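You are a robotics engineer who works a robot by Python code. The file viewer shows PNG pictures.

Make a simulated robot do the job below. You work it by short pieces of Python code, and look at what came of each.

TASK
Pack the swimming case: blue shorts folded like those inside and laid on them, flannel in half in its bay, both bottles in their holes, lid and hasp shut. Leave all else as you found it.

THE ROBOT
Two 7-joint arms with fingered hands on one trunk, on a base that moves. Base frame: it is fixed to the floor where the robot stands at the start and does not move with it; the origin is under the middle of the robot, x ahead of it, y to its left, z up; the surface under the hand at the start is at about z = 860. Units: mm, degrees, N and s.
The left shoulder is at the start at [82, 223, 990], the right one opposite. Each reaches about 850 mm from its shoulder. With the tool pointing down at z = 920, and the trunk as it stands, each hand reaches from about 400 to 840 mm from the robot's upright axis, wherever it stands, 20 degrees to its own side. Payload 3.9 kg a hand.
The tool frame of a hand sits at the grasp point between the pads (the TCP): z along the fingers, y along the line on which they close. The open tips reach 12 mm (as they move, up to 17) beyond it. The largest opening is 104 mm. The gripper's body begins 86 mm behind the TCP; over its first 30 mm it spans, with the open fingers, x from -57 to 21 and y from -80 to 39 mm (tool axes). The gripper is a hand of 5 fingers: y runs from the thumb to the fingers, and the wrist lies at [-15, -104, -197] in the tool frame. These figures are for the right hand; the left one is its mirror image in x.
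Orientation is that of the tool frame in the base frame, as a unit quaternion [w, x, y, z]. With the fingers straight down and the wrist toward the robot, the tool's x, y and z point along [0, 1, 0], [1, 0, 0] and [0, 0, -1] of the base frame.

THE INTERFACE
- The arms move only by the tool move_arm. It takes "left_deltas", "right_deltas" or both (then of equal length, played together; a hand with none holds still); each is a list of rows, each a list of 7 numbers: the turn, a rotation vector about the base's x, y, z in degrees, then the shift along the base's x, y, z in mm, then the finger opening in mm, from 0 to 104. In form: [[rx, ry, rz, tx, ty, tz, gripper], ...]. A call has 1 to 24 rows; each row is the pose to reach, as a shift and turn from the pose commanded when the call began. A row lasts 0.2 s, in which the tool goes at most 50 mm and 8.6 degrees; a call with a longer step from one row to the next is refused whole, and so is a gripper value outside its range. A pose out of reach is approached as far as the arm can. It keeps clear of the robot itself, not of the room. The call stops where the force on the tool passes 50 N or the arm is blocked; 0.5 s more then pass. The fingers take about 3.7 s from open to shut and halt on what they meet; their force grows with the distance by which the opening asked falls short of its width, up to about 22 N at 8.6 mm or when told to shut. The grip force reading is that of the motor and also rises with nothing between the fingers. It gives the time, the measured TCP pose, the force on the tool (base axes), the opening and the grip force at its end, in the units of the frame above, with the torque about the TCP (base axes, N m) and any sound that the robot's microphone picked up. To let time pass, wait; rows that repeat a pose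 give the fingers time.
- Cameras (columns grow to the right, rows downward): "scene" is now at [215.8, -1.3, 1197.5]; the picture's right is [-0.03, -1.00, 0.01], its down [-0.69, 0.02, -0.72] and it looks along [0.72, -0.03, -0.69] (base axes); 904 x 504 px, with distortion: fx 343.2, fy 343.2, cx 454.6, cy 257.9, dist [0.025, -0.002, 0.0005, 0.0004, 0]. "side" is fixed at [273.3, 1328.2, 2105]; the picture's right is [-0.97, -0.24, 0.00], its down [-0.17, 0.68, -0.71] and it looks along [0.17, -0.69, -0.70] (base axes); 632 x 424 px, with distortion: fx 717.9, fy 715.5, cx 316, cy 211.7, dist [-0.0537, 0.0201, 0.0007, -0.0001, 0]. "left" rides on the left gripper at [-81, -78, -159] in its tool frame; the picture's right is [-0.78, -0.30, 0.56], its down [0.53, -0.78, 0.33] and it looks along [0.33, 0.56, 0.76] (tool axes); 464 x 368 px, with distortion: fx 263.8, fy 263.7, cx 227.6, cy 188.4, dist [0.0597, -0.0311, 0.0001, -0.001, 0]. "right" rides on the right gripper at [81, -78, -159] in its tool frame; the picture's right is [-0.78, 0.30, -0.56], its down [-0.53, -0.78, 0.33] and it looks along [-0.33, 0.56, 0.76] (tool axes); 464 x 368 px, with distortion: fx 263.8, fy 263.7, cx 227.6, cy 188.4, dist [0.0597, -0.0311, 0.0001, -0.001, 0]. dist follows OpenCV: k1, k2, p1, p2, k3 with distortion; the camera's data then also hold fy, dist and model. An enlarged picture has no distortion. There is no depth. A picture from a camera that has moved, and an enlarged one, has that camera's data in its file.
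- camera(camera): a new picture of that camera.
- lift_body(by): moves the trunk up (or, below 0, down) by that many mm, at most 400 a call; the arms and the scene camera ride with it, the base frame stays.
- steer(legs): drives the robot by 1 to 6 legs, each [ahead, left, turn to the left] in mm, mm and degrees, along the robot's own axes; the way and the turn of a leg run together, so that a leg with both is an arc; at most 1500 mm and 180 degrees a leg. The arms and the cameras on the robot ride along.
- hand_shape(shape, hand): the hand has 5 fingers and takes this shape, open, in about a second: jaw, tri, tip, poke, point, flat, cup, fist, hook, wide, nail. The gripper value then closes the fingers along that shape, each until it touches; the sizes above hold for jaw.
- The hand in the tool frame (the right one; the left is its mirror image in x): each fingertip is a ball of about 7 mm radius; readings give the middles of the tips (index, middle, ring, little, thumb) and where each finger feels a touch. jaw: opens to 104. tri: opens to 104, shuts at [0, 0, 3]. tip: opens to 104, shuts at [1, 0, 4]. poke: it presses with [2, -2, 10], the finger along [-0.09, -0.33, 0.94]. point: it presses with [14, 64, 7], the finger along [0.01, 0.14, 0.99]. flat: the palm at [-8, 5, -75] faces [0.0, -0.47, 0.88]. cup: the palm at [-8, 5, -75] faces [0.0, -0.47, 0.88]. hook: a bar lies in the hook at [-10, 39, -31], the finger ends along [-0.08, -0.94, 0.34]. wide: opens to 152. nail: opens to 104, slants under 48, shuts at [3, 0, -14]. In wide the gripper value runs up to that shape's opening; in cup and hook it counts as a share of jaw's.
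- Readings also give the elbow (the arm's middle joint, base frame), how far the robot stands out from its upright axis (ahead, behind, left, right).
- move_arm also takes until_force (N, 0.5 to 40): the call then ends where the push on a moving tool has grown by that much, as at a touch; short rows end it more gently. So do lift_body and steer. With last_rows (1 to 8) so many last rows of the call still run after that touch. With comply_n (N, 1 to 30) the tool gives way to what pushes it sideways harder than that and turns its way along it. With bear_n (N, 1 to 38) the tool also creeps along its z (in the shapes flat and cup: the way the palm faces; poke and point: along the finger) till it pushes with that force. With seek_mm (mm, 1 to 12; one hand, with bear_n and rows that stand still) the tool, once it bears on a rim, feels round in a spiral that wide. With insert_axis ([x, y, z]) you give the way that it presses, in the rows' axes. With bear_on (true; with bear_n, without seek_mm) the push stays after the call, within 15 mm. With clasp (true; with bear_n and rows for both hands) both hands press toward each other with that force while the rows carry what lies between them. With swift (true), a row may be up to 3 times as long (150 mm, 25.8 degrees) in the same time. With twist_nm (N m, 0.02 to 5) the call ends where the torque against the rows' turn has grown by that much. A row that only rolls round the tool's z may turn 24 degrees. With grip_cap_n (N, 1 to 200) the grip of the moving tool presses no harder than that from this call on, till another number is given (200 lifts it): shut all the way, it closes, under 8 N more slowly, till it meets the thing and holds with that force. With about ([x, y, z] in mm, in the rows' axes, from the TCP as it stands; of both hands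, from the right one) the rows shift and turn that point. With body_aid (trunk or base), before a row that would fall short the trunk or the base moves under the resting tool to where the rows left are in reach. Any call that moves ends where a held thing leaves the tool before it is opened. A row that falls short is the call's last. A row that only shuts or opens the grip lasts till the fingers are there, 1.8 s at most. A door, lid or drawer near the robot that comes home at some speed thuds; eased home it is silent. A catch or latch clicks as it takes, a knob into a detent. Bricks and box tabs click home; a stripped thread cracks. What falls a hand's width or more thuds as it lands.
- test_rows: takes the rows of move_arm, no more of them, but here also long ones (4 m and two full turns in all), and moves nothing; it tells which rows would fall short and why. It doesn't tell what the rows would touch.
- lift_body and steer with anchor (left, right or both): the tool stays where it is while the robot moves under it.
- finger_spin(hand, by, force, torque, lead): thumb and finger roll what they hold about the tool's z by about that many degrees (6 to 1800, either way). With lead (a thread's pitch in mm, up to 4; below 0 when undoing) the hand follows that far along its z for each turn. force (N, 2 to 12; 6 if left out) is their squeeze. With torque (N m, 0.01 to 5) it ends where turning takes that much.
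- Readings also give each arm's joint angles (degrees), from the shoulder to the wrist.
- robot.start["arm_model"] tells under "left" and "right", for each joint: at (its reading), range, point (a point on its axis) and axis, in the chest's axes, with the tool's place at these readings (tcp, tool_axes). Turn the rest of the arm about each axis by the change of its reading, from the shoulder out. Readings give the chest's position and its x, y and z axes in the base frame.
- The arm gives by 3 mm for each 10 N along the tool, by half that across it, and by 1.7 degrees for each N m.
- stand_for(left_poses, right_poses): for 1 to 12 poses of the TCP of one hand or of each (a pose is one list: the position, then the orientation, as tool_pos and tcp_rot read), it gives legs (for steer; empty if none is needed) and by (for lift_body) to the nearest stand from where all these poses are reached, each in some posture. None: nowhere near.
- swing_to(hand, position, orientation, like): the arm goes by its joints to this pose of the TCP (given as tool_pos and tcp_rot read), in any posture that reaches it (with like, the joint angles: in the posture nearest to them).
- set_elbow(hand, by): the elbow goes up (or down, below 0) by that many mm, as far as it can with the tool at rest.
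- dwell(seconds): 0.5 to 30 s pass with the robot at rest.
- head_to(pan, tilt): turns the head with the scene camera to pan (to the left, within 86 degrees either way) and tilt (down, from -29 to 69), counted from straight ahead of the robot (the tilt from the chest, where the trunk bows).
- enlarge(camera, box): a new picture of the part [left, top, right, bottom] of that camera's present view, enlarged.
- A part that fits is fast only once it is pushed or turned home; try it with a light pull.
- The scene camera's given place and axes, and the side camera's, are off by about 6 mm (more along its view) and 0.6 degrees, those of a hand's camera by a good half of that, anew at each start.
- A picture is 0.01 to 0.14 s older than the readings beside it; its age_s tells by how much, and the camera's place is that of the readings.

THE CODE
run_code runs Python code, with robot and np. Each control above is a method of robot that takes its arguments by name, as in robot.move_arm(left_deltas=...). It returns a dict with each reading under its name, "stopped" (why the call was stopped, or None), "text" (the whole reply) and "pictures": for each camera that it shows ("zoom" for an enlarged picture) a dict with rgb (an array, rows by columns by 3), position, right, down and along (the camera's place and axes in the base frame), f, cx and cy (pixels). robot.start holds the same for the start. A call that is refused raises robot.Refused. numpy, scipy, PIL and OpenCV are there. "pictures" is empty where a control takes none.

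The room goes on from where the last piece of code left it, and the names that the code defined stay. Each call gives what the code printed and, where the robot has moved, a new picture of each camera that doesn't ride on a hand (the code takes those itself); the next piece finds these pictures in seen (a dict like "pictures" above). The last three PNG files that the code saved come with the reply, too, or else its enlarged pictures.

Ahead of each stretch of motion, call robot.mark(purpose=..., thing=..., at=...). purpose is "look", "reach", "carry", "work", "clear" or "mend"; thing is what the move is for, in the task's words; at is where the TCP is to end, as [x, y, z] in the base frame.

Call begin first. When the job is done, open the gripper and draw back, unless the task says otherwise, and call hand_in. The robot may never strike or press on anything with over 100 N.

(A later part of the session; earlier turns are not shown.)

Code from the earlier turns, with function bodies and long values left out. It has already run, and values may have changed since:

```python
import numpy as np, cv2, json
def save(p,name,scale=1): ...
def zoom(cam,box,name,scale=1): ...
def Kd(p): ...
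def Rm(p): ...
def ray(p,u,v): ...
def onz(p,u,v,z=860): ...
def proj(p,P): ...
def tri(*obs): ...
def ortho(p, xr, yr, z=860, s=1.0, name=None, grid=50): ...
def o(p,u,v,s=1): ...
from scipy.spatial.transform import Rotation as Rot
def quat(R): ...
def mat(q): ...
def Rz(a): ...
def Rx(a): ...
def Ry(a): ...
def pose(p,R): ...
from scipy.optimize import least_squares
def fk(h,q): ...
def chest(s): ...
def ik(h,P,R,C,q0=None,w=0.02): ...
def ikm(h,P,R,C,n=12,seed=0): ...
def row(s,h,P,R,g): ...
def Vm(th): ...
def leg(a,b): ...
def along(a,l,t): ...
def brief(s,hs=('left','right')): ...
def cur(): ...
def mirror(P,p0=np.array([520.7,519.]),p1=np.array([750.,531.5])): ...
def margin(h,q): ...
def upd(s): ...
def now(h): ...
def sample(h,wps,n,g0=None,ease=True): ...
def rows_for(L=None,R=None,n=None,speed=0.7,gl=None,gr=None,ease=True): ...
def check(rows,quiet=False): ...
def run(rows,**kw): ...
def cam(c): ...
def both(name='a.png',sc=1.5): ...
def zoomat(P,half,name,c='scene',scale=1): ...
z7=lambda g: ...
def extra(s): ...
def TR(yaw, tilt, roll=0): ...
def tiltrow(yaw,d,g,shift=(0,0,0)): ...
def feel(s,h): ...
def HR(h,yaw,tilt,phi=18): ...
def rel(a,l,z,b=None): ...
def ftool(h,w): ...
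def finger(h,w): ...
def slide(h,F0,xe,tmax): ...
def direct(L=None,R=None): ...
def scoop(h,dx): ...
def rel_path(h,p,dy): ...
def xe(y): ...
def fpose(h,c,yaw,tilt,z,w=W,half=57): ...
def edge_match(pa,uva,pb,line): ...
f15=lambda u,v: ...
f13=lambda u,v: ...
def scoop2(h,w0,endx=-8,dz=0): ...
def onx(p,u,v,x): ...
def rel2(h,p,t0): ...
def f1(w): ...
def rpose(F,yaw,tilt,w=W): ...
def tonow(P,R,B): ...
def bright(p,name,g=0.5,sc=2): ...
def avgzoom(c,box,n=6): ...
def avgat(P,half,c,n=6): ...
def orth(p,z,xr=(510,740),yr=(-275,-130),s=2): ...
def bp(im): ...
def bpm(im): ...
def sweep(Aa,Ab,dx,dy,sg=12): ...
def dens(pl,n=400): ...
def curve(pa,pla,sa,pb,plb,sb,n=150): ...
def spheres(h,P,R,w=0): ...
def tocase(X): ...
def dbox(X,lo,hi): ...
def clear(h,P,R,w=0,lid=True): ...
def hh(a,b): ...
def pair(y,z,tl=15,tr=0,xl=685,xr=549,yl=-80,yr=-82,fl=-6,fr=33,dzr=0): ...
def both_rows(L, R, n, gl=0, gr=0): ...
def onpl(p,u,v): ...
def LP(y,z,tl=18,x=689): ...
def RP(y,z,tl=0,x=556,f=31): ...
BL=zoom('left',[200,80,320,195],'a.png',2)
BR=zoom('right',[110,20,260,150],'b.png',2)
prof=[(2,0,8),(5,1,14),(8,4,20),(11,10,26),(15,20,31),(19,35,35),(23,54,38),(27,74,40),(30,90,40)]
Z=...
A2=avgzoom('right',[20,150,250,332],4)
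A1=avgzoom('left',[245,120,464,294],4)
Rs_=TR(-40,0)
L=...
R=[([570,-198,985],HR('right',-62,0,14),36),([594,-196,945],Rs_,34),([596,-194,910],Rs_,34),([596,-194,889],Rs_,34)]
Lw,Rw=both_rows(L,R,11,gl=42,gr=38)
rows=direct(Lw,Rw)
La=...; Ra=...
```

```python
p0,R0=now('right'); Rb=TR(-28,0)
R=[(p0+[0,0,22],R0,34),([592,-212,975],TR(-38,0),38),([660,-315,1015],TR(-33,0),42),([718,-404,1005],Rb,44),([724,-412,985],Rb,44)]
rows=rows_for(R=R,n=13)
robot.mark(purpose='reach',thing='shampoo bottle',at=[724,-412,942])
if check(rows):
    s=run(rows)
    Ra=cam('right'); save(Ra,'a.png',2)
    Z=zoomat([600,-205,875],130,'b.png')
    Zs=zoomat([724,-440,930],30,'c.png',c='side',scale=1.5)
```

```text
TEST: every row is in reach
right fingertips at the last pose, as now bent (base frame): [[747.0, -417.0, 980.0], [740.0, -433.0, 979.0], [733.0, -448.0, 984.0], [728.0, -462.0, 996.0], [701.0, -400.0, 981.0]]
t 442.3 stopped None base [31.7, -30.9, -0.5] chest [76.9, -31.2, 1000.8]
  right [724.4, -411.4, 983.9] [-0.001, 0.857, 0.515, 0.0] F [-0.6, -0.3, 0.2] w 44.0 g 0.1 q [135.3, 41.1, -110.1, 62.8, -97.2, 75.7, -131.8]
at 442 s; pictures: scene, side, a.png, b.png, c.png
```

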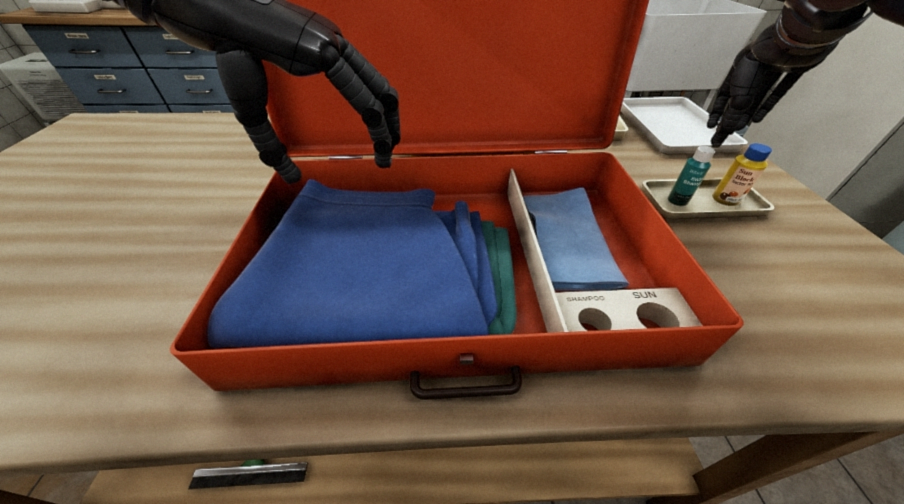

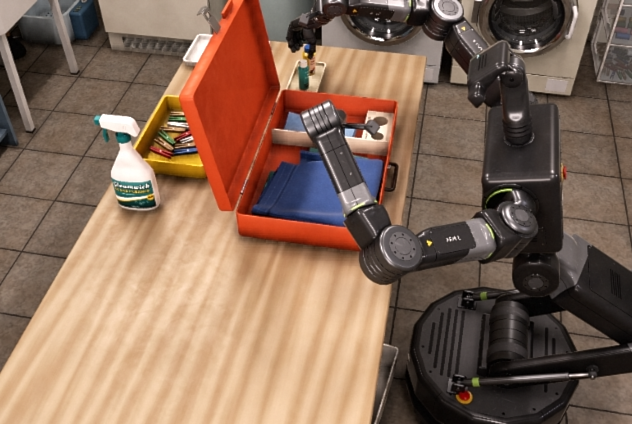

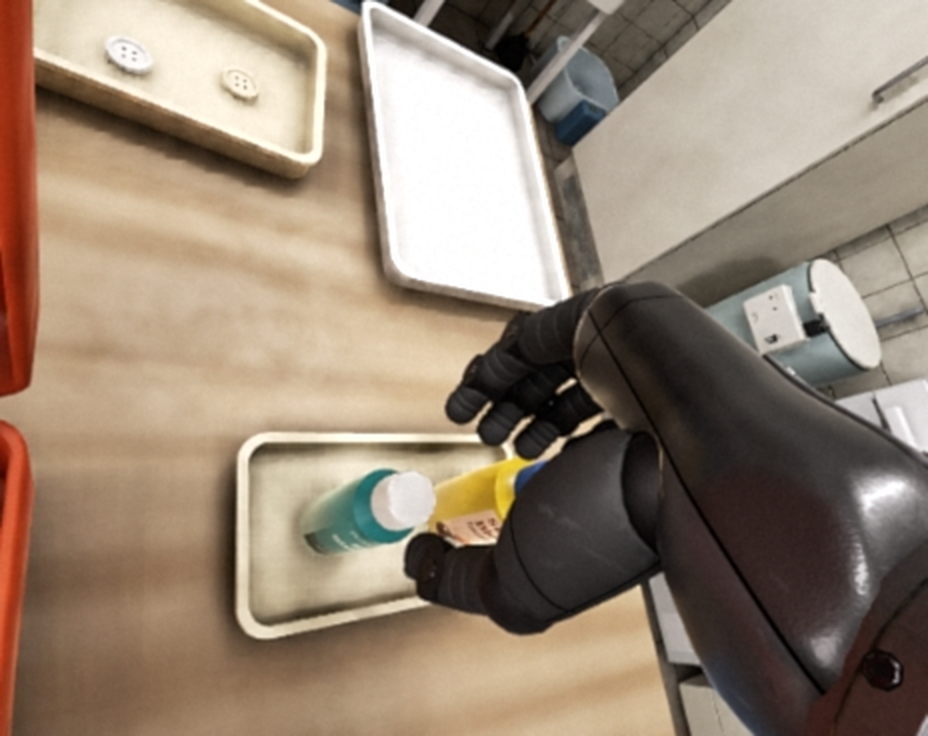

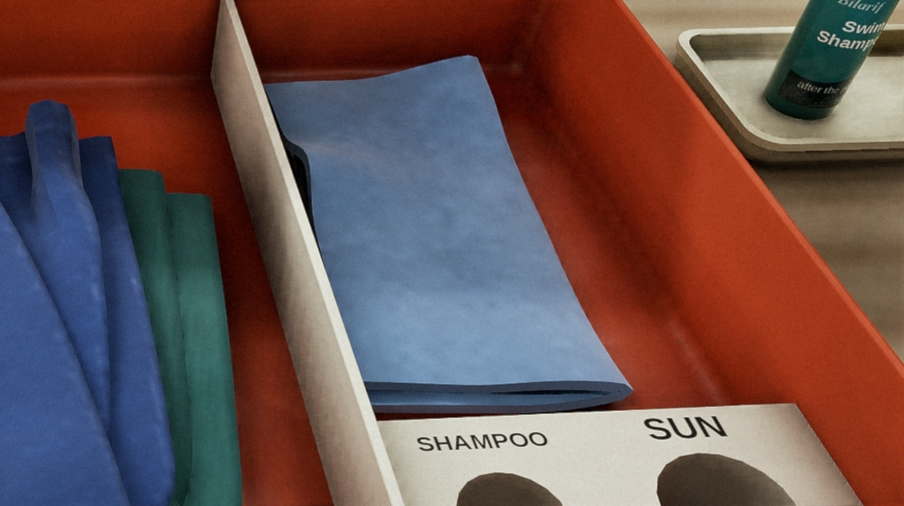

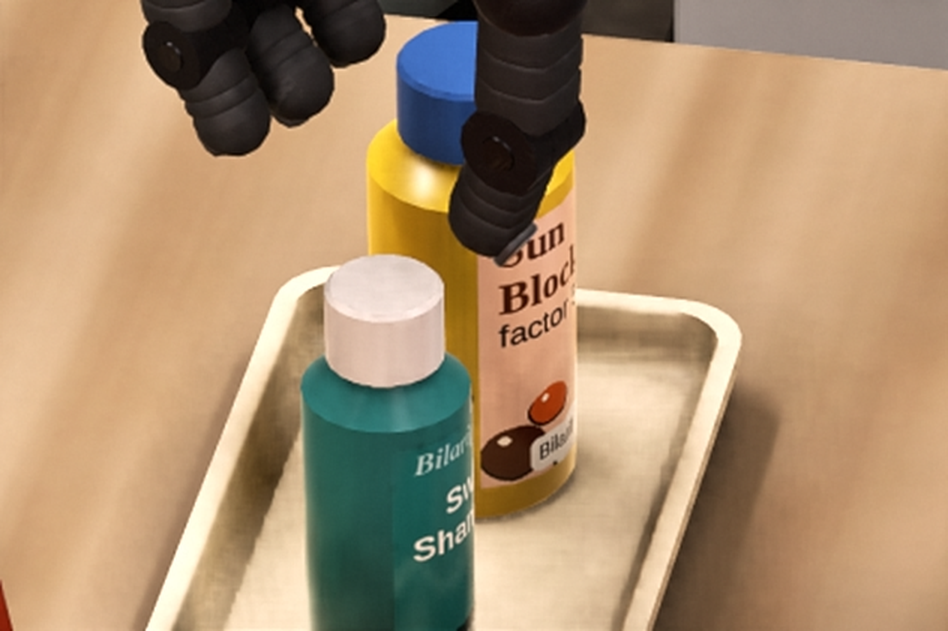

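```python
Zr=avgzoom('right',[140,210,260,305],3); save({'rgb':Zr['rgb'].astype(np.uint8)},'a.png',2)
Hl=avgat([463,-217,893],45,'left',3); save({'rgb':Hl['rgb'].astype(np.uint8)},'b.png',2)
Hc=avgat([463,-217,893],70,'scene',3); save({'rgb':Hc['rgb'].astype(np.uint8)},'c.png',1)
```

```text
at 442 s; pictures: a.png, b.png, c.png
```

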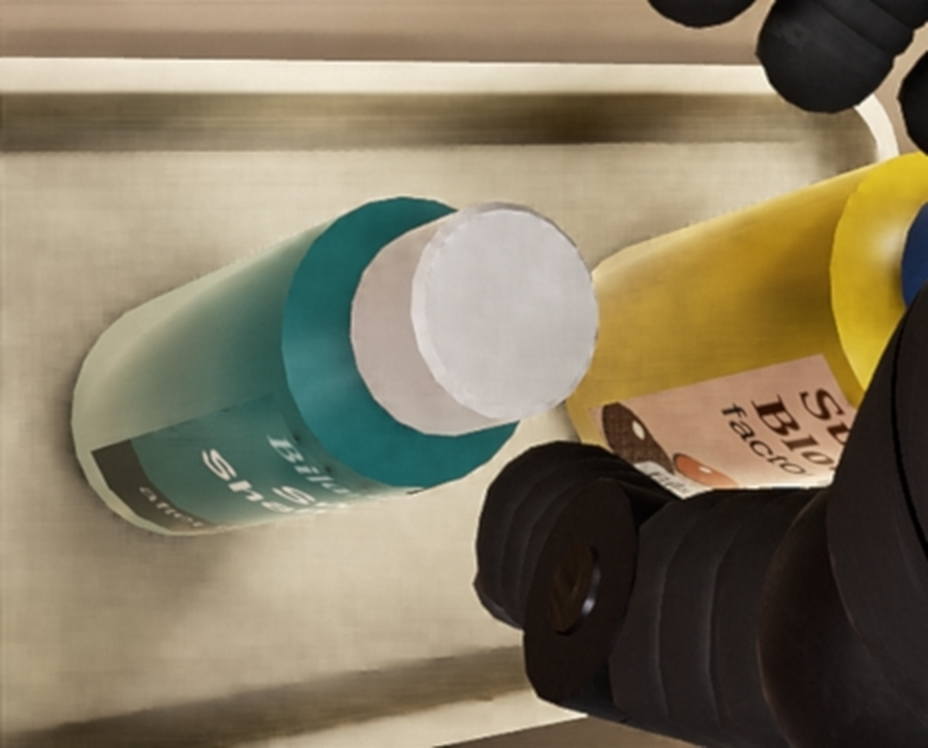

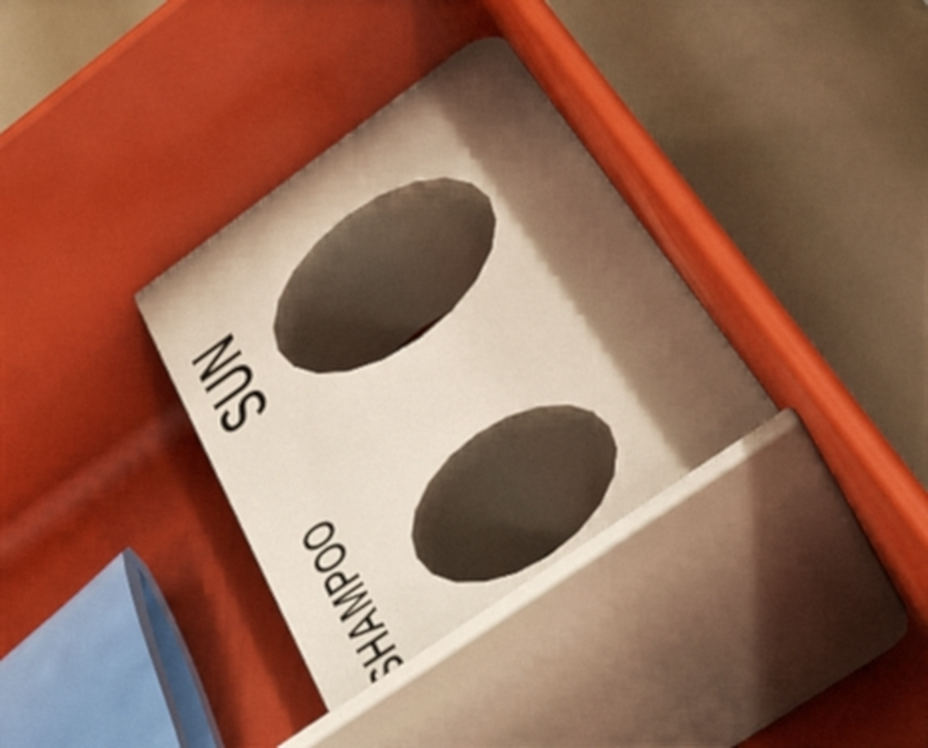

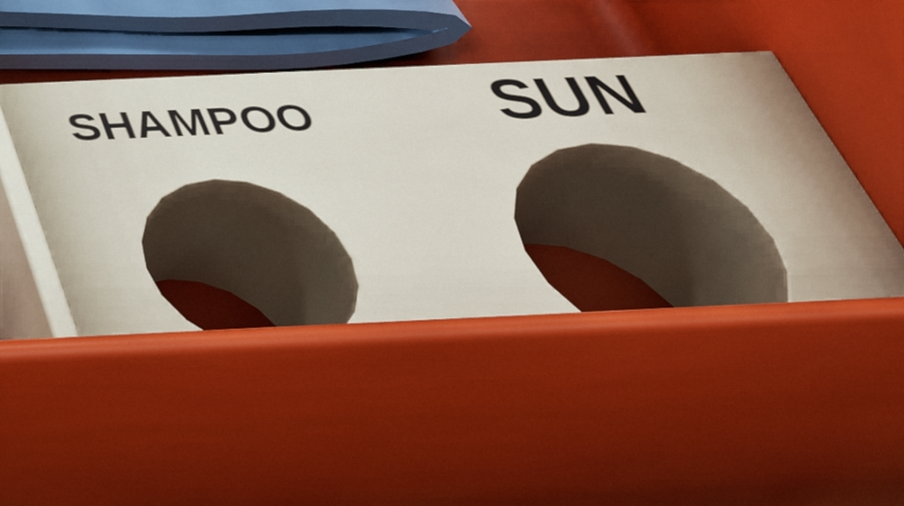

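```python
def circ(p,pts,sc,z):
    X=np.array([onz(*o(p,u,v,sc),z)[:2] for u,v in pts]); A=np.c_[2*X,np.ones(len(X))]; c=np.linalg.lstsq(A,(X**2).sum(1),rcond=None)[0]
    r=np.sqrt(c[2]+c[0]**2+c[1]**2); return c[:2].round(1),round(2*r,1),round(float(np.std(np.linalg.norm(X-c[:2],axis=1))),2)
shL=[(413,530),(425,485),(470,432),(530,406),(580,407),(612,430),(615,470),(580,530),(520,572),(470,582),(430,570)]
suL=[(274,330),(290,275),(340,220),(400,185),(450,178),(487,195),(494,235),(465,295),(400,350),(340,373),(295,365)]
shC=[(143,243),(160,200),(215,180),(275,193),(330,232),(357,285),(350,320),(200,328),(158,285)]
suC=[(515,215),(530,167),(590,144),(660,152),(730,190),(778,245),(787,295),(580,310),(535,262)]
for z in (891,894,897): print(z,'L',circ(Hl,shL,2,z),circ(Hl,suL,2,z),'\n    C',circ(Hc,shC,1,z),circ(Hc,suC,1,z))
print('rack corner',tri(o(Hl,136,297,2),(Hc,772,51)))
cap=[(427,300),(445,235),(500,208),(560,230),(594,290),(590,360),(545,410),(480,405),(440,360)]
for z in (950,952,954): print(z,circ(Zr,cap,2,z))
print(tri(o(Zr,511,312,2),o(BR,283,265,2)),tri(o(Zr,511,312,2),o(BR,283,265,2),o(BL,234,370,2)))
p0,R0=now('right'); tp=np.array(s['right_fingertips'])@R0.T+p0; print(tp.round(1),(proj(Zr,tp)*2).round())
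base=[(150,308),(100,345),(73,410),(90,480),(140,525),(200,533)]
for z in (862,865): print('base',circ(Zr,base,2,z))
sh=[(400,197),(330,228),(283,320),(300,415),(360,475),(420,487),(490,460)]
for z in (926,929): print('shoulder',circ(Zr,sh,2,z))
```

```text
891 L (array([ 464.6, -189.3]), np.float64(35.2), 0.33) (array([ 467.8, -257.7]), np.float64(42.8), 0.11) 
    C (array([ 462.6, -182.8]), np.float64(33.9), 0.2) (array([ 466.3, -250.8]), np.float64(42.2), 0.19)
894 L (array([ 464.3, -185.7]), np.float64(34.8), 0.32) (array([ 467.4, -253.5]), np.float64(42.4), 0.11) 
    C (array([ 460.5, -181.4]), np.float64(33.6), 0.2) (array([ 464.2, -248.7]), np.float64(41.8), 0.19)
897 L (array([ 464. , -182.2]), np.float64(34.5), 0.32) (array([ 467.1, -249.2]), np.float64(41.9), 0.11) 
    C (array([ 458.4, -179.9]), np.float64(33.2), 0.19) (array([ 462.1, -246.5]), np.float64(41.4), 0.19)
rack corner (array([ 507.9, -290.3,  893.5]), [1.8, 1.8])
950 (array([ 722. , -415.5]), np.float64(21.3), 0.23)
952 (array([ 721.7, -414.3]), np.float64(21.1), 0.23)
954 (array([ 721.4, -413.2]), np.float64(20.9), 0.22)
(array([ 722.2, -413.4,  951.1]), [1.2, 1.2]) (array([ 722.7, -412.2,  952.3]), [2.0, 1.3, 2.2])
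[[ 753.1 -420.   979.2]
 [ 743.  -434.6  980.1]
 [ 738.8 -449.2  983.6]
 [ 733.1 -463.   995.3]
 [ 697.9 -397.4  980.5]] [[ 670.  -47.]
 [ 802.   54.]
 [ 936.   92.]
 [1118.  123.]
 [ 526.  540.]]
base (array([ 721.1, -413.2]), np.float64(31.2), 0.11)
base (array([ 720.9, -412. ]), np.float64(30.8), 0.11)
shoulder (array([ 722.2, -416. ]), np.float64(32.9), 0.1)
shoulder (array([ 721.8, -414.4]), np.float64(32.4), 0.1)
at 442 s; pictures: none, as the robot has not moved
```

```python
G=np.array([722,-413.5,945.])+Rb@np.array([2.5,0,0])
R=[(G+[0,0,dz],Rb,w) for dz,w in ((30,44),(18,42),(8,38),(2,34),(0,30),(0,0))]
robot.mark(purpose='reach',thing='shampoo bottle',at=[float(v) for v in G])
s=run(direct(R=R),grip_cap_n=16); feel(s,'right')
Zr=avgzoom('right',[140,190,290,309],1); save({'rgb':Zr['rgb'].astype(np.uint8)},'a.png',2)
Zs=zoomat([724,-420,920],30,'c.png',c='side',scale=1.5)
Z=zoomat([722,-413,915],55,'b.png')
```

```text
t 445.2 stopped None base [31.7, -30.9, -0.5] chest [76.8, -31.3, 1000.8]
  right [722.8, -411.8, 945.2] [-0.001, 0.857, 0.515, 0.0] F [-0.2, -0.6, 0.6] w 15.2 g 11.3 q [132.6, 43.6, -111.0, 67.9, -99.7, 72.7, -127.9]
   tilt -0.1 T [-0.03, -0.06, 0.01] Ttool [-0.07  0.   -0.01] meanF None touch [[4.7, 10.1, 4.5], [-7.1, 12.0, 12.3], None, None, [2.2, -12.4, 3.5]] 
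   tips [[6.2, 14.9, 4.6], [-10.8, 13.5, 4.1], [-27.0, 8.4, 0.1], [-43.2, 10.4, -12.1], [-0.1, -17.4, 2.6]]
at 445 s; pictures: scene, side, a.png, c.png, b.png
```

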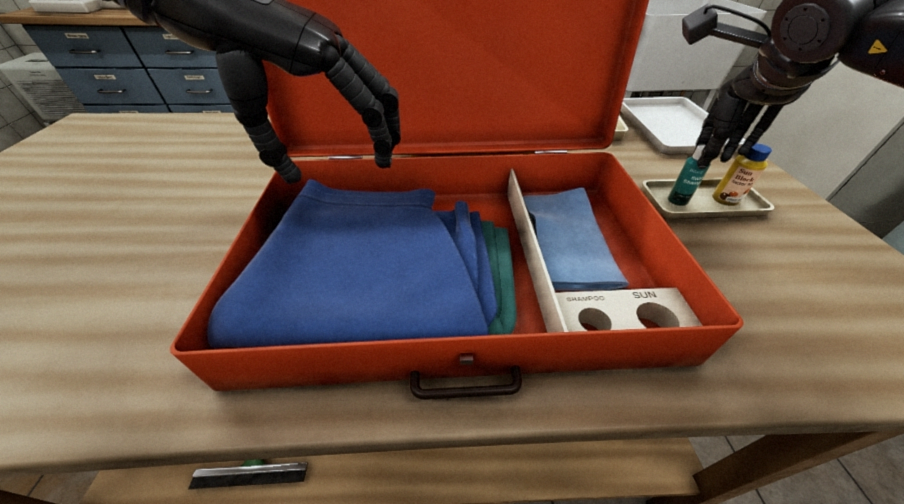

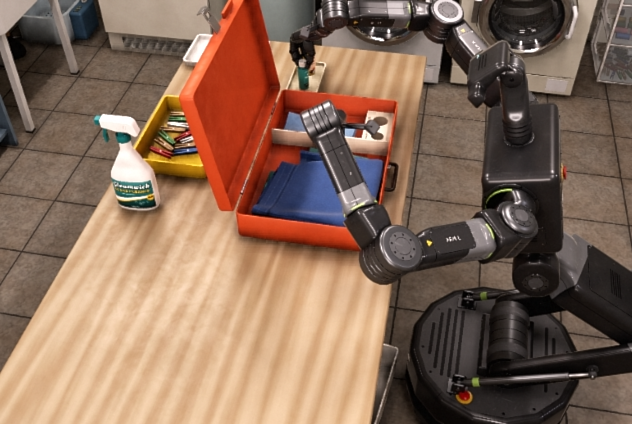

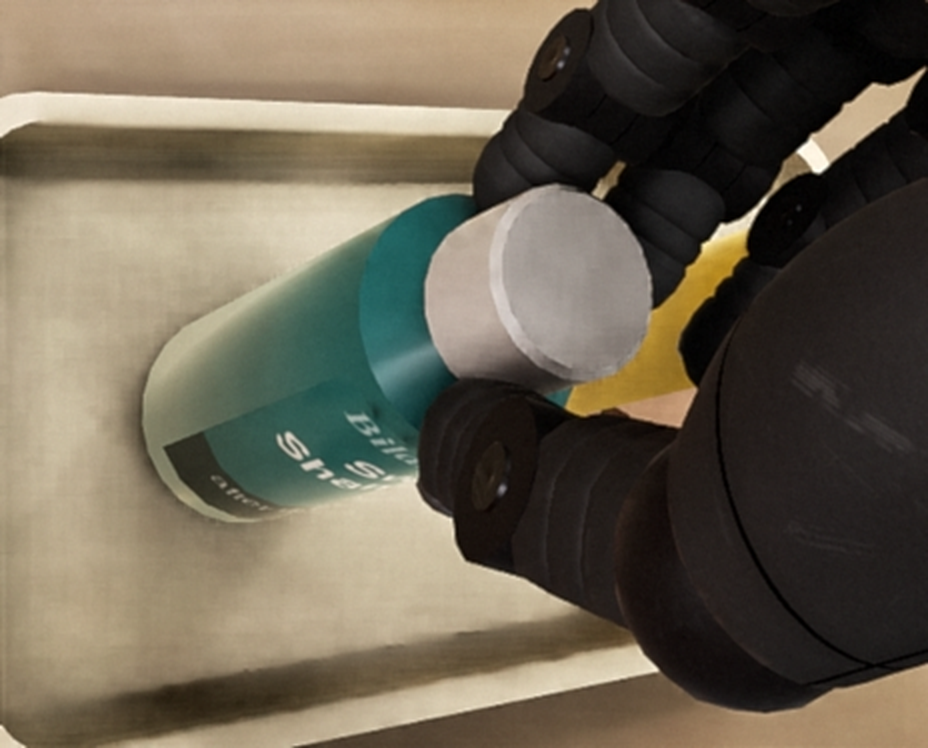

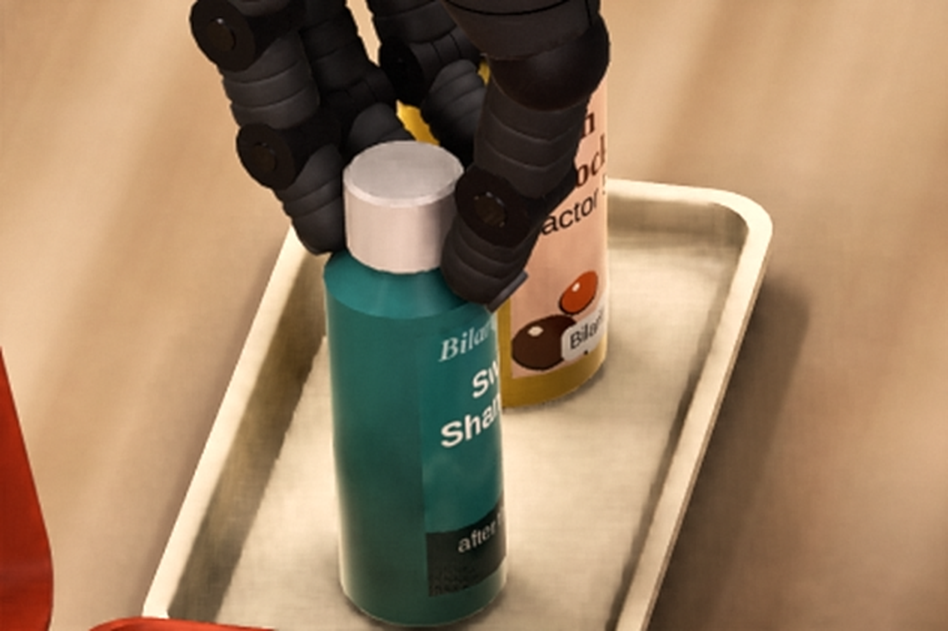

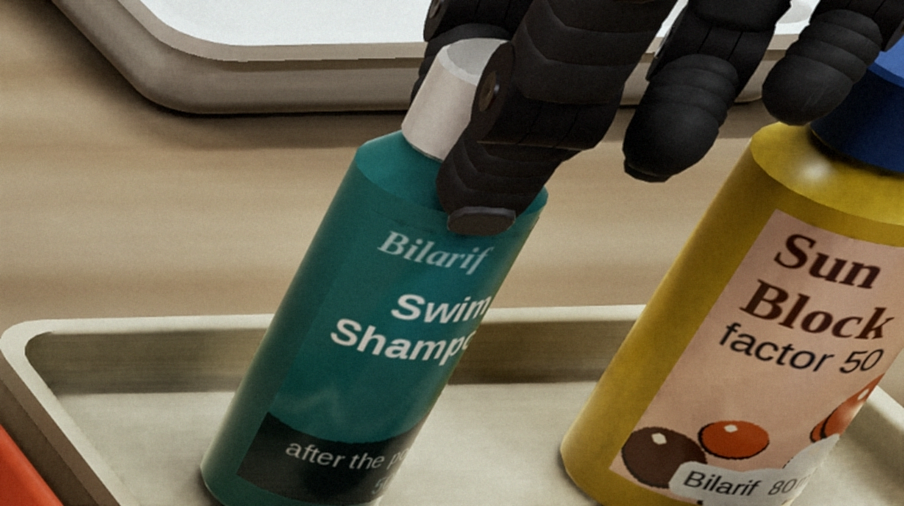

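```python
p0,R0=now('right'); Rh=TR(-18,0); offS=np.array([-2.4,-0.5,0])
H1=np.array([463.,-184,0])-Rh@offS
R=[(p0+[0,0,30],R0,0),(p0+[-15,12,78],R0,0),([590,-295,1042],TR(-23,0),0),(H1+[12,-10,1025],Rh,0),(H1+[0,0,990],Rh,0)]
rows=rows_for(R=R,gr=0,n=16)
robot.mark(purpose='carry',thing='shampoo bottle',at=[float(H1[0]),float(H1[1]),949])
if check(rows):
    s=run(rows); feel(s,'right')
    Zr=avgzoom('right',[110,190,290,333],2); save({'rgb':Zr['rgb'].astype(np.uint8)},'a.png',2)
    Zl=avgat([463,-184,930],55,'left',2); save({'rgb':Zl['rgb'].astype(np.uint8)},'b.png',2)
    Z=avgat([463,-184,930],90,'scene',2); save({'rgb':Z['rgb'].astype(np.uint8)},'c.png',1)
```

```text
TEST: every row is in reach
right fingertips at the last pose, as now bent (base frame): [[480.0, -181.0, 986.0], [474.0, -197.0, 986.0], [464.0, -210.0, 990.0], [461.0, -226.0, 1002.0], [448.0, -177.0, 987.0]]
t 448.9 stopped None base [31.7, -30.9, -0.5] chest [76.3, -30.7, 1000.5]
  right [463.9, -181.1, 989.7] [0.001, 0.81, 0.587, 0.001] F [-0.6, -0.2, -0.6] w 11.8 g 16.0 q [154.0, 41.4, -102.0, 125.0, -84.9, 92.4, -83.4]
   tilt 0.2 T [0.03, -0.08, 0.03] Ttool [-0.07  0.05 -0.03] meanF None touch [[6.9, 11.2, 3.9], [-7.0, 8.4, 7.8], None, None, [1.2, -9.5, 3.0]] 
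   tips [[7.8, 15.3, 4.4], [-12.4, 10.1, 3.1], [-27.0, 8.3, 0.1], [-42.7, 9.2, -12.0], [-0.3, -15.6, 1.9]]
at 449 s; pictures: scene, side, a.png, b.png, c.png
```

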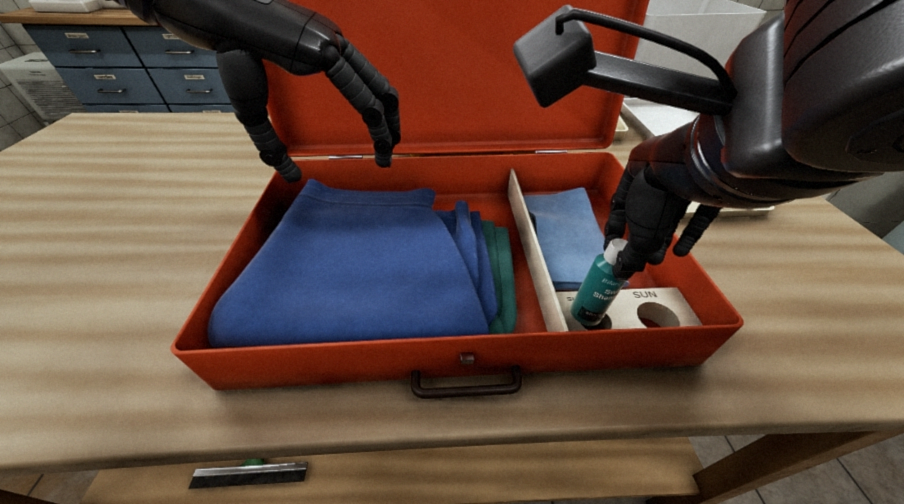

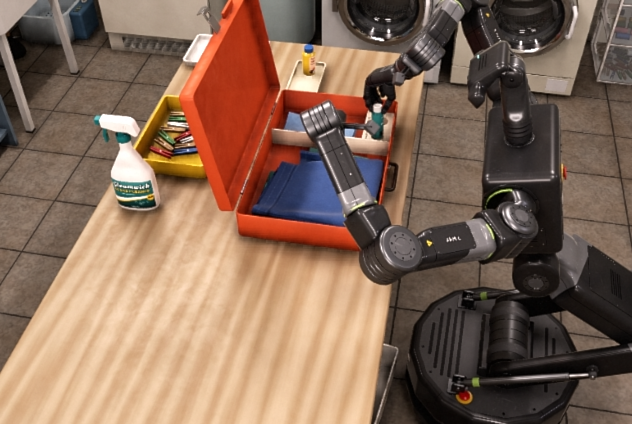

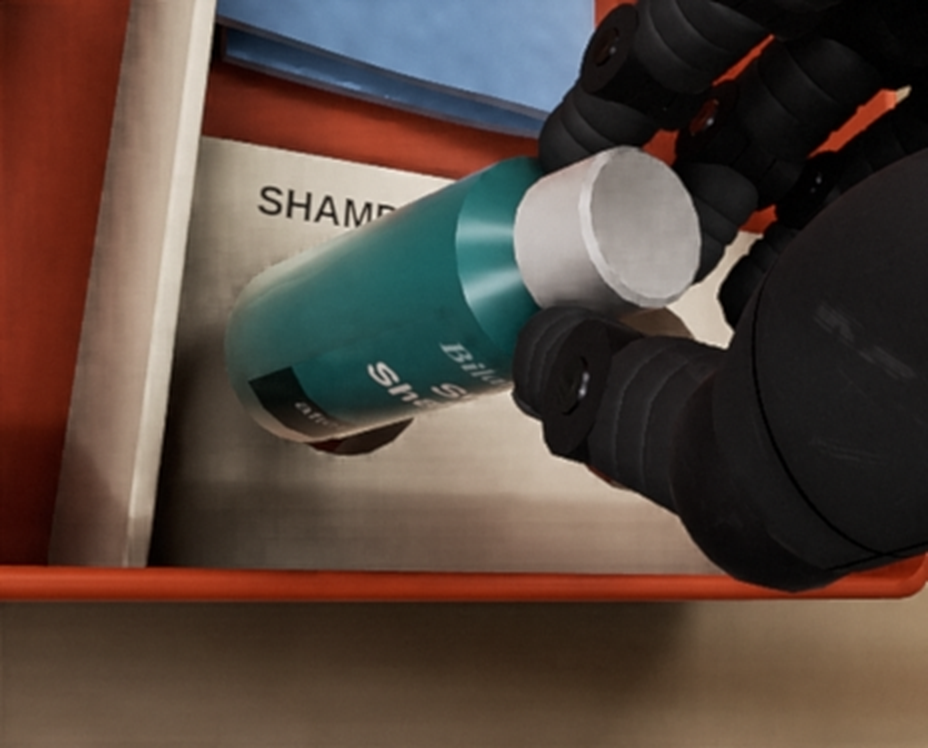

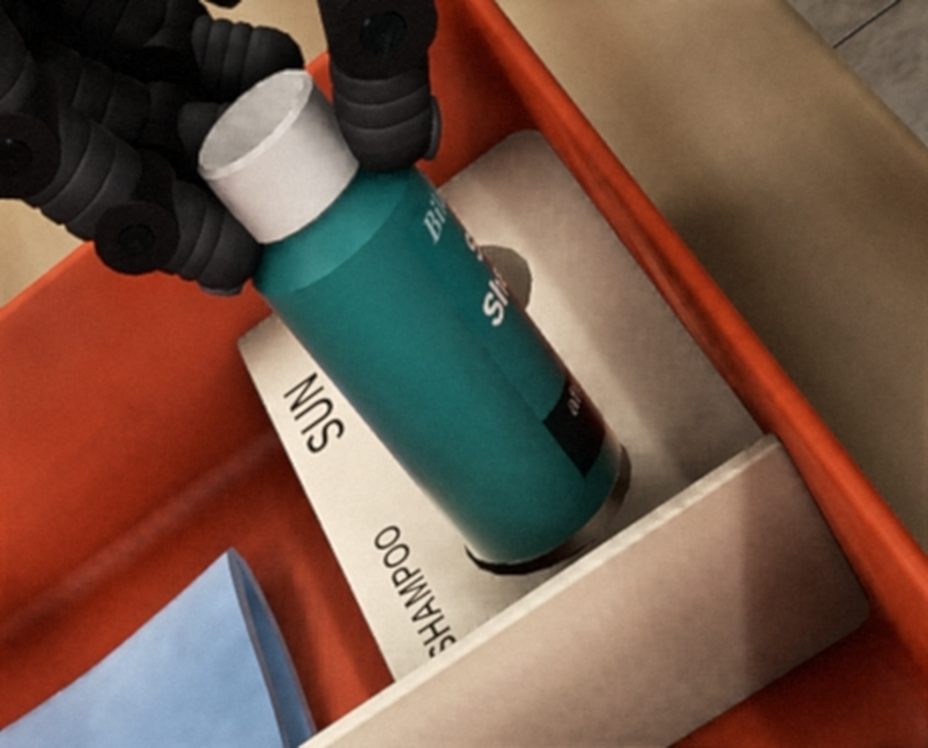

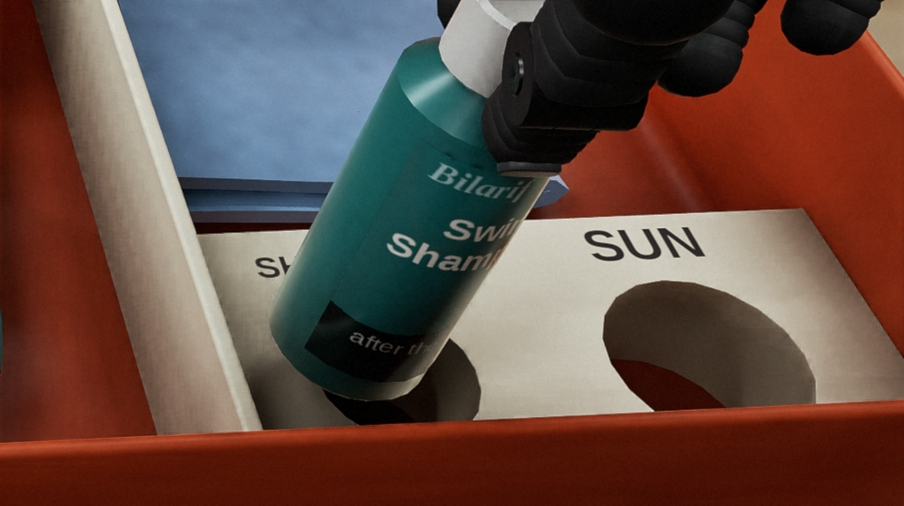

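```python
def circ_r(p,pts,sc,z,r):
    X=np.array([onz(*o(p,u,v,sc),z)[:2] for u,v in pts]); c0=circ(p,pts,sc,z)[0]
    return least_squares(lambda c:np.linalg.norm(X-c,axis=1)-r,c0).x
bL=[(462,538),(485,558),(520,563),(560,548),(595,515),(618,480),(622,448)]; bR=[(240,295),(226,340),(235,390),(265,428),(310,443)]; bC=[(272,335),(290,365),(330,392),(375,401),(408,390)]
hL=circ_r(Hl,shL,2,894,17.2); hC=circ_r(Hc,shC,1,894,17.2); hR=circ_r(Zr,[(315,447),(350,455),(385,445),(412,420)],2,894,17.2)
hC2=circ_r(Z,[(448,339),(470,365),(481,395),(475,420),(357,424),(326,394)],1,894,17.2); hL2=circ_r(Zl,[(466,550),(480,567),(510,574),(550,566),(610,520),(629,480),(627,452)],2,894,17.2)
print('hole',hL.round(1),hL2.round(1),hC.round(1),hC2.round(1),hR.round(1))
for z in (903,906,909,912):
    print(z,'L',(circ_r(Zl,bL,2,z,15.6)-hL2).round(1),'C',(circ_r(Z,bC,1,z,15.6)-hC2).round(1),'R',(circ_r(Zr,bR,2,z,15.6)-hR).round(1),circ(Zl,bL,2,z)[1],circ(Z,bC,1,z)[1])
print('cap top',[ (z,onz(*o(Zl,255,124,2),z)[:2].round(1)-hL2.round(1),onz(*o(Zr,648,226,2),z)[:2].round(1)-hR.round(1)) for z in (994,997,1000)])
shoL=[(253,283),(290,292),(335,275),(380,240),(415,195)]; shoC=[(398,75),(410,105),(440,132),(482,147)]; shoR=[(470,185),(456,230),(462,285),(485,330),(512,348)]
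for z in (970,973,976): print('shoulder',z,(circ_r(Zl,shoL,2,z,16)-hL2).round(1),(circ_r(Z,shoC,1,z,16)-hC2).round(1),(circ_r(Zr,shoR,2,z,16)-hR).round(1))
```

```text
hole [ 464.3 -185.7] [ 464.3 -186. ] [ 460.3 -181.4] [ 460.4 -181.2] [ 463.1 -188.4]
903 L [-0.6  8.3] C [ 2.9 11.3] R [-0.9 12.6] 32.6 31.6
906 L [-1.  11.6] C [ 0.9 12.6] R [-1.4 13.6] 32.2 31.3
909 L [-1.3 15. ] C [-1.2 14. ] R [-1.8 14.5] 31.9 31.0
912 L [-1.6 18.4] C [-3.2 15.3] R [-2.3 15.5] 31.5 30.6
cap top [(994, array([ 4.5, -2.8]), array([5.4, 0.6])), (997, array([4. , 2.6]), array([4.4, 2.7])), (1000, array([3.5, 7.9]), array([3.3, 4.8]))]
shoulder 970 [ 3.2 -4.6] [9.4 2. ] [6.  2.5]
shoulder 973 [ 2.7 -0.1] [6.5 3.7] [5.2 4. ]
shoulder 976 [2.2 4.5] [3.7 5.4] [4.4 5.5]
at 449 s; pictures: none, as the robot has not moved
```

```python
def upright(top,bot,hole,zb):
    p0,R0=now('right'); top=np.array(top,float); bot=np.array(bot,float); a=(bot-top)/np.linalg.norm(bot-top)
    Q=Rot.align_vectors([[0,0,-1]],[a])[0].as_matrix()
    return np.array([hole[0],hole[1],zb])+Q@(p0-bot),Q@R0
HS=np.array([463.,-184])
P1,R1=upright([467.2,-181.4,997],[461.7,-170,908],HS,900); print(P1)
rows=rows_for(R=[(P1,R1,0)],gr=0,n=4)
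if check(rows):
    s=run(rows); feel(s,'right')
    Zr=avgzoom('right',[110,190,290,333],2); save({'rgb':Zr['rgb'].astype(np.uint8)},'a.png',2)
    Zl=avgat([463,-184,930],55,'left',2); save({'rgb':Zl['rgb'].astype(np.uint8)},'b.png',2)
    Z=avgat([463,-184,930],90,'scene',2); save({'rgb':Z['rgb'].astype(np.uint8)},'c.png',1)
```

```text
[ 460.15400637 -184.64103138  982.42832886]
TEST: every row is in reach
right fingertips at the last pose, as now bent (base frame): [[477.0, -183.0, 979.0], [466.0, -200.0, 982.0], [459.0, -213.0, 986.0], [455.0, -227.0, 1000.0], [446.0, -181.0, 979.0]]
t 450.8 stopped None base [31.7, -30.9, -0.5] chest [76.3, -30.6, 1000.2]
  right [460.0, -185.6, 982.8] [0.068, 0.807, 0.587, -0.012] F [-0.6, 0.1, -0.9] w 12.2 g 15.8 q [156.1, 37.7, -104.5, 128.2, -87.9, 94.7, -81.0]
   tilt 5.5 T [-0.01, -0.11, 0.01] Ttool [-0.11  0.02  0.  ] meanF None touch [[5.4, 10.9, 4.0], [-6.9, 6.7, 7.1], None, None, [2.4, -9.9, 2.4]] 
   tips [[4.9, 16.0, 4.4], [-11.5, 9.9, 2.3], [-27.0, 8.3, 0.1], [-42.7, 9.2, -12.0], [1.4, -15.6, 3.7]]
at 451 s; pictures: scene, side, a.png, b.png, c.png
```

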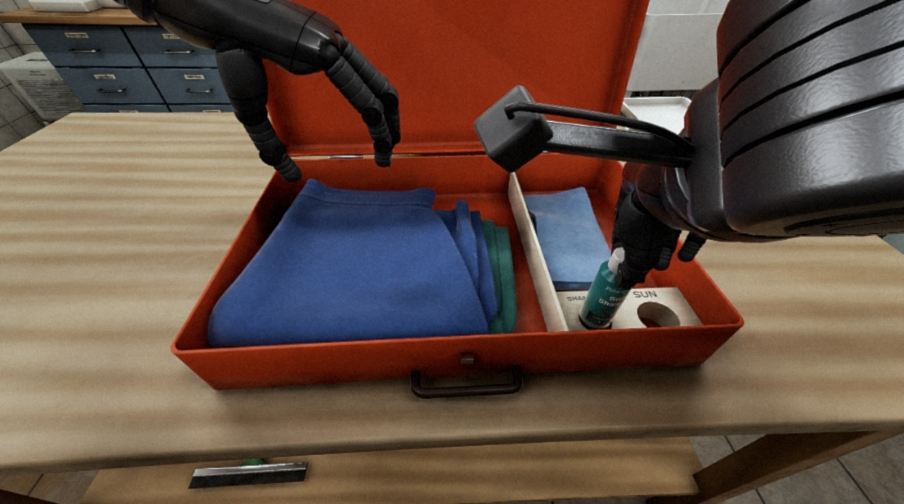

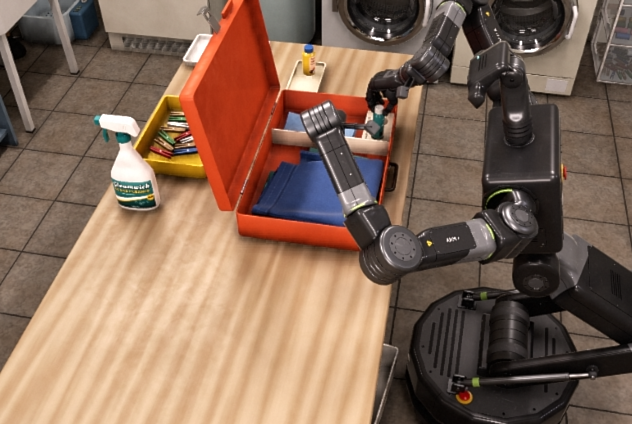

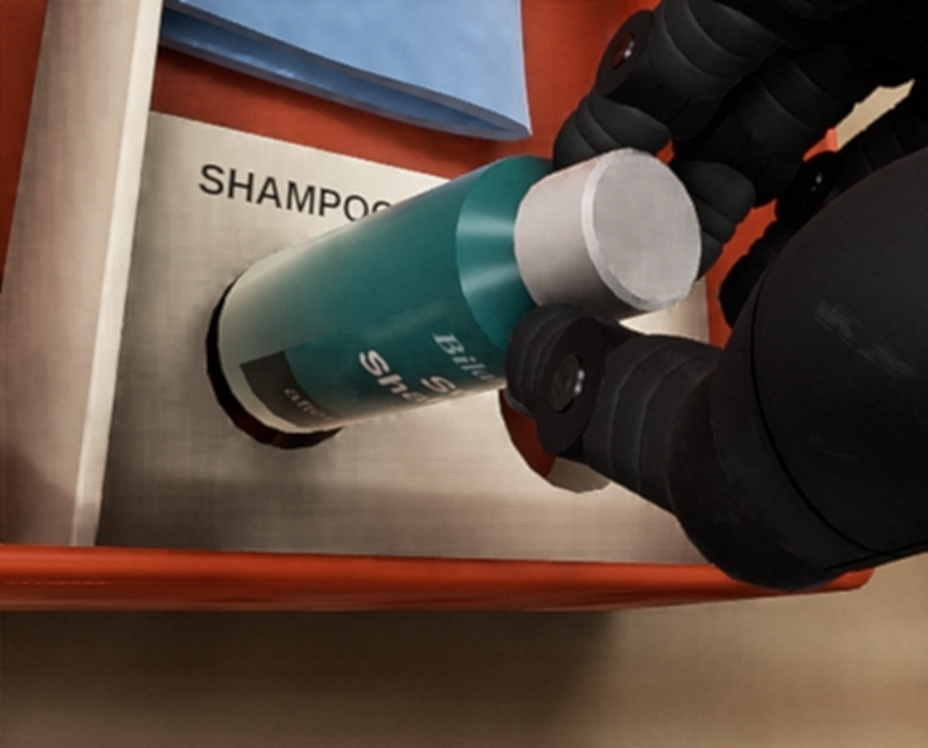

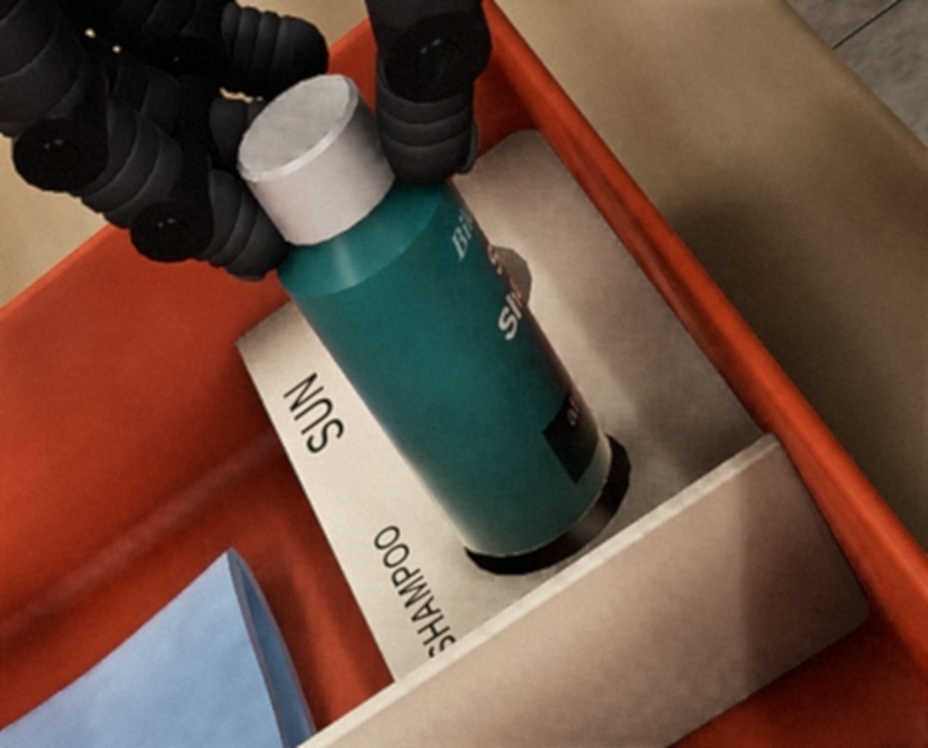

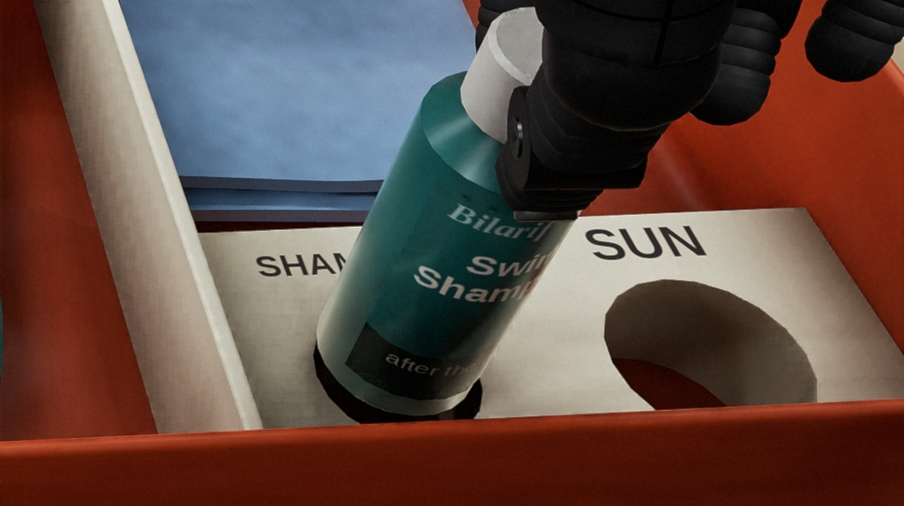

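```python
bL=[(462,542),(485,555),(520,556),(555,540),(590,508),(608,475),(608,440)]; bR=[(233,285),(219,325),(225,375),(250,413),(290,432),(330,429)]; bC=[(316,340),(328,372),(362,402),(410,416),(450,410),(468,394)]
hL2=circ_r(Zl,[(465,549),(480,567),(510,574),(550,566),(610,520),(630,480),(625,450),(610,434)],2,894,17.2)
hR=circ_r(Zr,[(228,290),(207,335),(208,375),(225,415),(262,442),(300,447),(335,433)],2,894,17.2)
hC2=circ_r(Z,[(314,355),(325,390),(355,421),(476,416),(482,395),(480,381)],1,894,17.2)
print(hL2.round(1),hR.round(1),hC2.round(1))
for z in (897,899,901,903):
    print(z,'L',(circ_r(Zl,bL,2,z,15.6)-hL2).round(1),'C',(circ_r(Z,bC,1,z,15.6)-hC2).round(1),'R',(circ_r(Zr,bR,2,z,15.6)-hR).round(1))
print('cap top',[ (z,(onz(*o(Zl,296,125,2),z)[:2]-hL2).round(1),(onz(*o(Zr,648,228,2),z)[:2]-hR).round(1)) for z in (987,989,991)])
```

```text
[ 464.2 -185.9] [ 463.2 -189.1] [ 460.9 -181.4]
897 L [ 0.8 -1. ] C [2.1 0.8] R [0.7 0.8]
899 L [0.6 1.3] C [0.8 1.7] R [0.3 1.8]
901 L [0.4 3.5] C [-0.5  2.7] R [-0.2  2.7]
903 L [0.3 5.8] C [-1.8  3.6] R [-0.6  3.7]
cap top [(987, array([-0.4, -7.1]), array([ 1.4, -3.7])), (989, array([-0.6, -3.6]), array([ 0.5, -1.8])), (991, array([-0.9, -0.1]), array([-0.4,  0. ]))]
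at 451 s; pictures: none, as the robot has not moved
```

```python
rows={'right_deltas':[[0,0,0,-0.4,-1.6,-z,0] for z in (1,4,8,13,18,23,27,31,34,37)]}
s=run(rows,until_force=4); feel(s,'right'); extra(s)
Zl=avgat([463,-184,920],55,'left',1); save({'rgb':Zl['rgb'].astype(np.uint8)},'b.png',2)
Zr=avgzoom('right',[110,190,290,333],1); save({'rgb':Zr['rgb'].astype(np.uint8)},'a.png',2)
```

```text
t 453.1 stopped None base [31.7, -30.9, -0.5] chest [76.1, -30.5, 1000.3]
  right [459.6, -186.7, 947.4] [0.069, 0.807, 0.587, -0.011] F [-0.3, -0.1, 3.0] w 12.6 g 16.4 q [152.5, 37.7, -106.6, 132.3, -92.5, 93.3, -76.2]
   tilt 5.6 T [0.0, -0.11, 0.05] Ttool [-0.11  0.04 -0.04] meanF None touch [[5.0, 11.4, 4.0], [-6.3, 7.7, 9.6], None, None, [1.4, -10.1, 3.4]] 
   tips [[6.2, 14.9, 3.9], [-11.6, 10.4, 4.1], [-27.0, 8.3, 0.1], [-42.7, 9.2, -12.0], [0.6, -14.7, 2.4]]
['left_fingertips: [[-6.8, 41.7, 3.9], [11.5, 40.0, 4.3], [28.4, 40.6, -0.8], [41.4, 42.3, -11.9], [-0.4, -41.3, 2.8]]', 'right_fingertips: [[6.2, 14.9, 3.9], [-11.6, 10.4, 4.1], [-27.0, 8.3, 0.1], [-42.7, 9.2, -12.0], [0.6, -14.7, 2.4]]', 'right_touch: [[5.0, 11.4, 4.0], [-6.3, 7.7, 9.6], -, -, [1.4, -10.1, 3.4]]']
at 453 s; pictures: scene, side, b.png, a.png
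```

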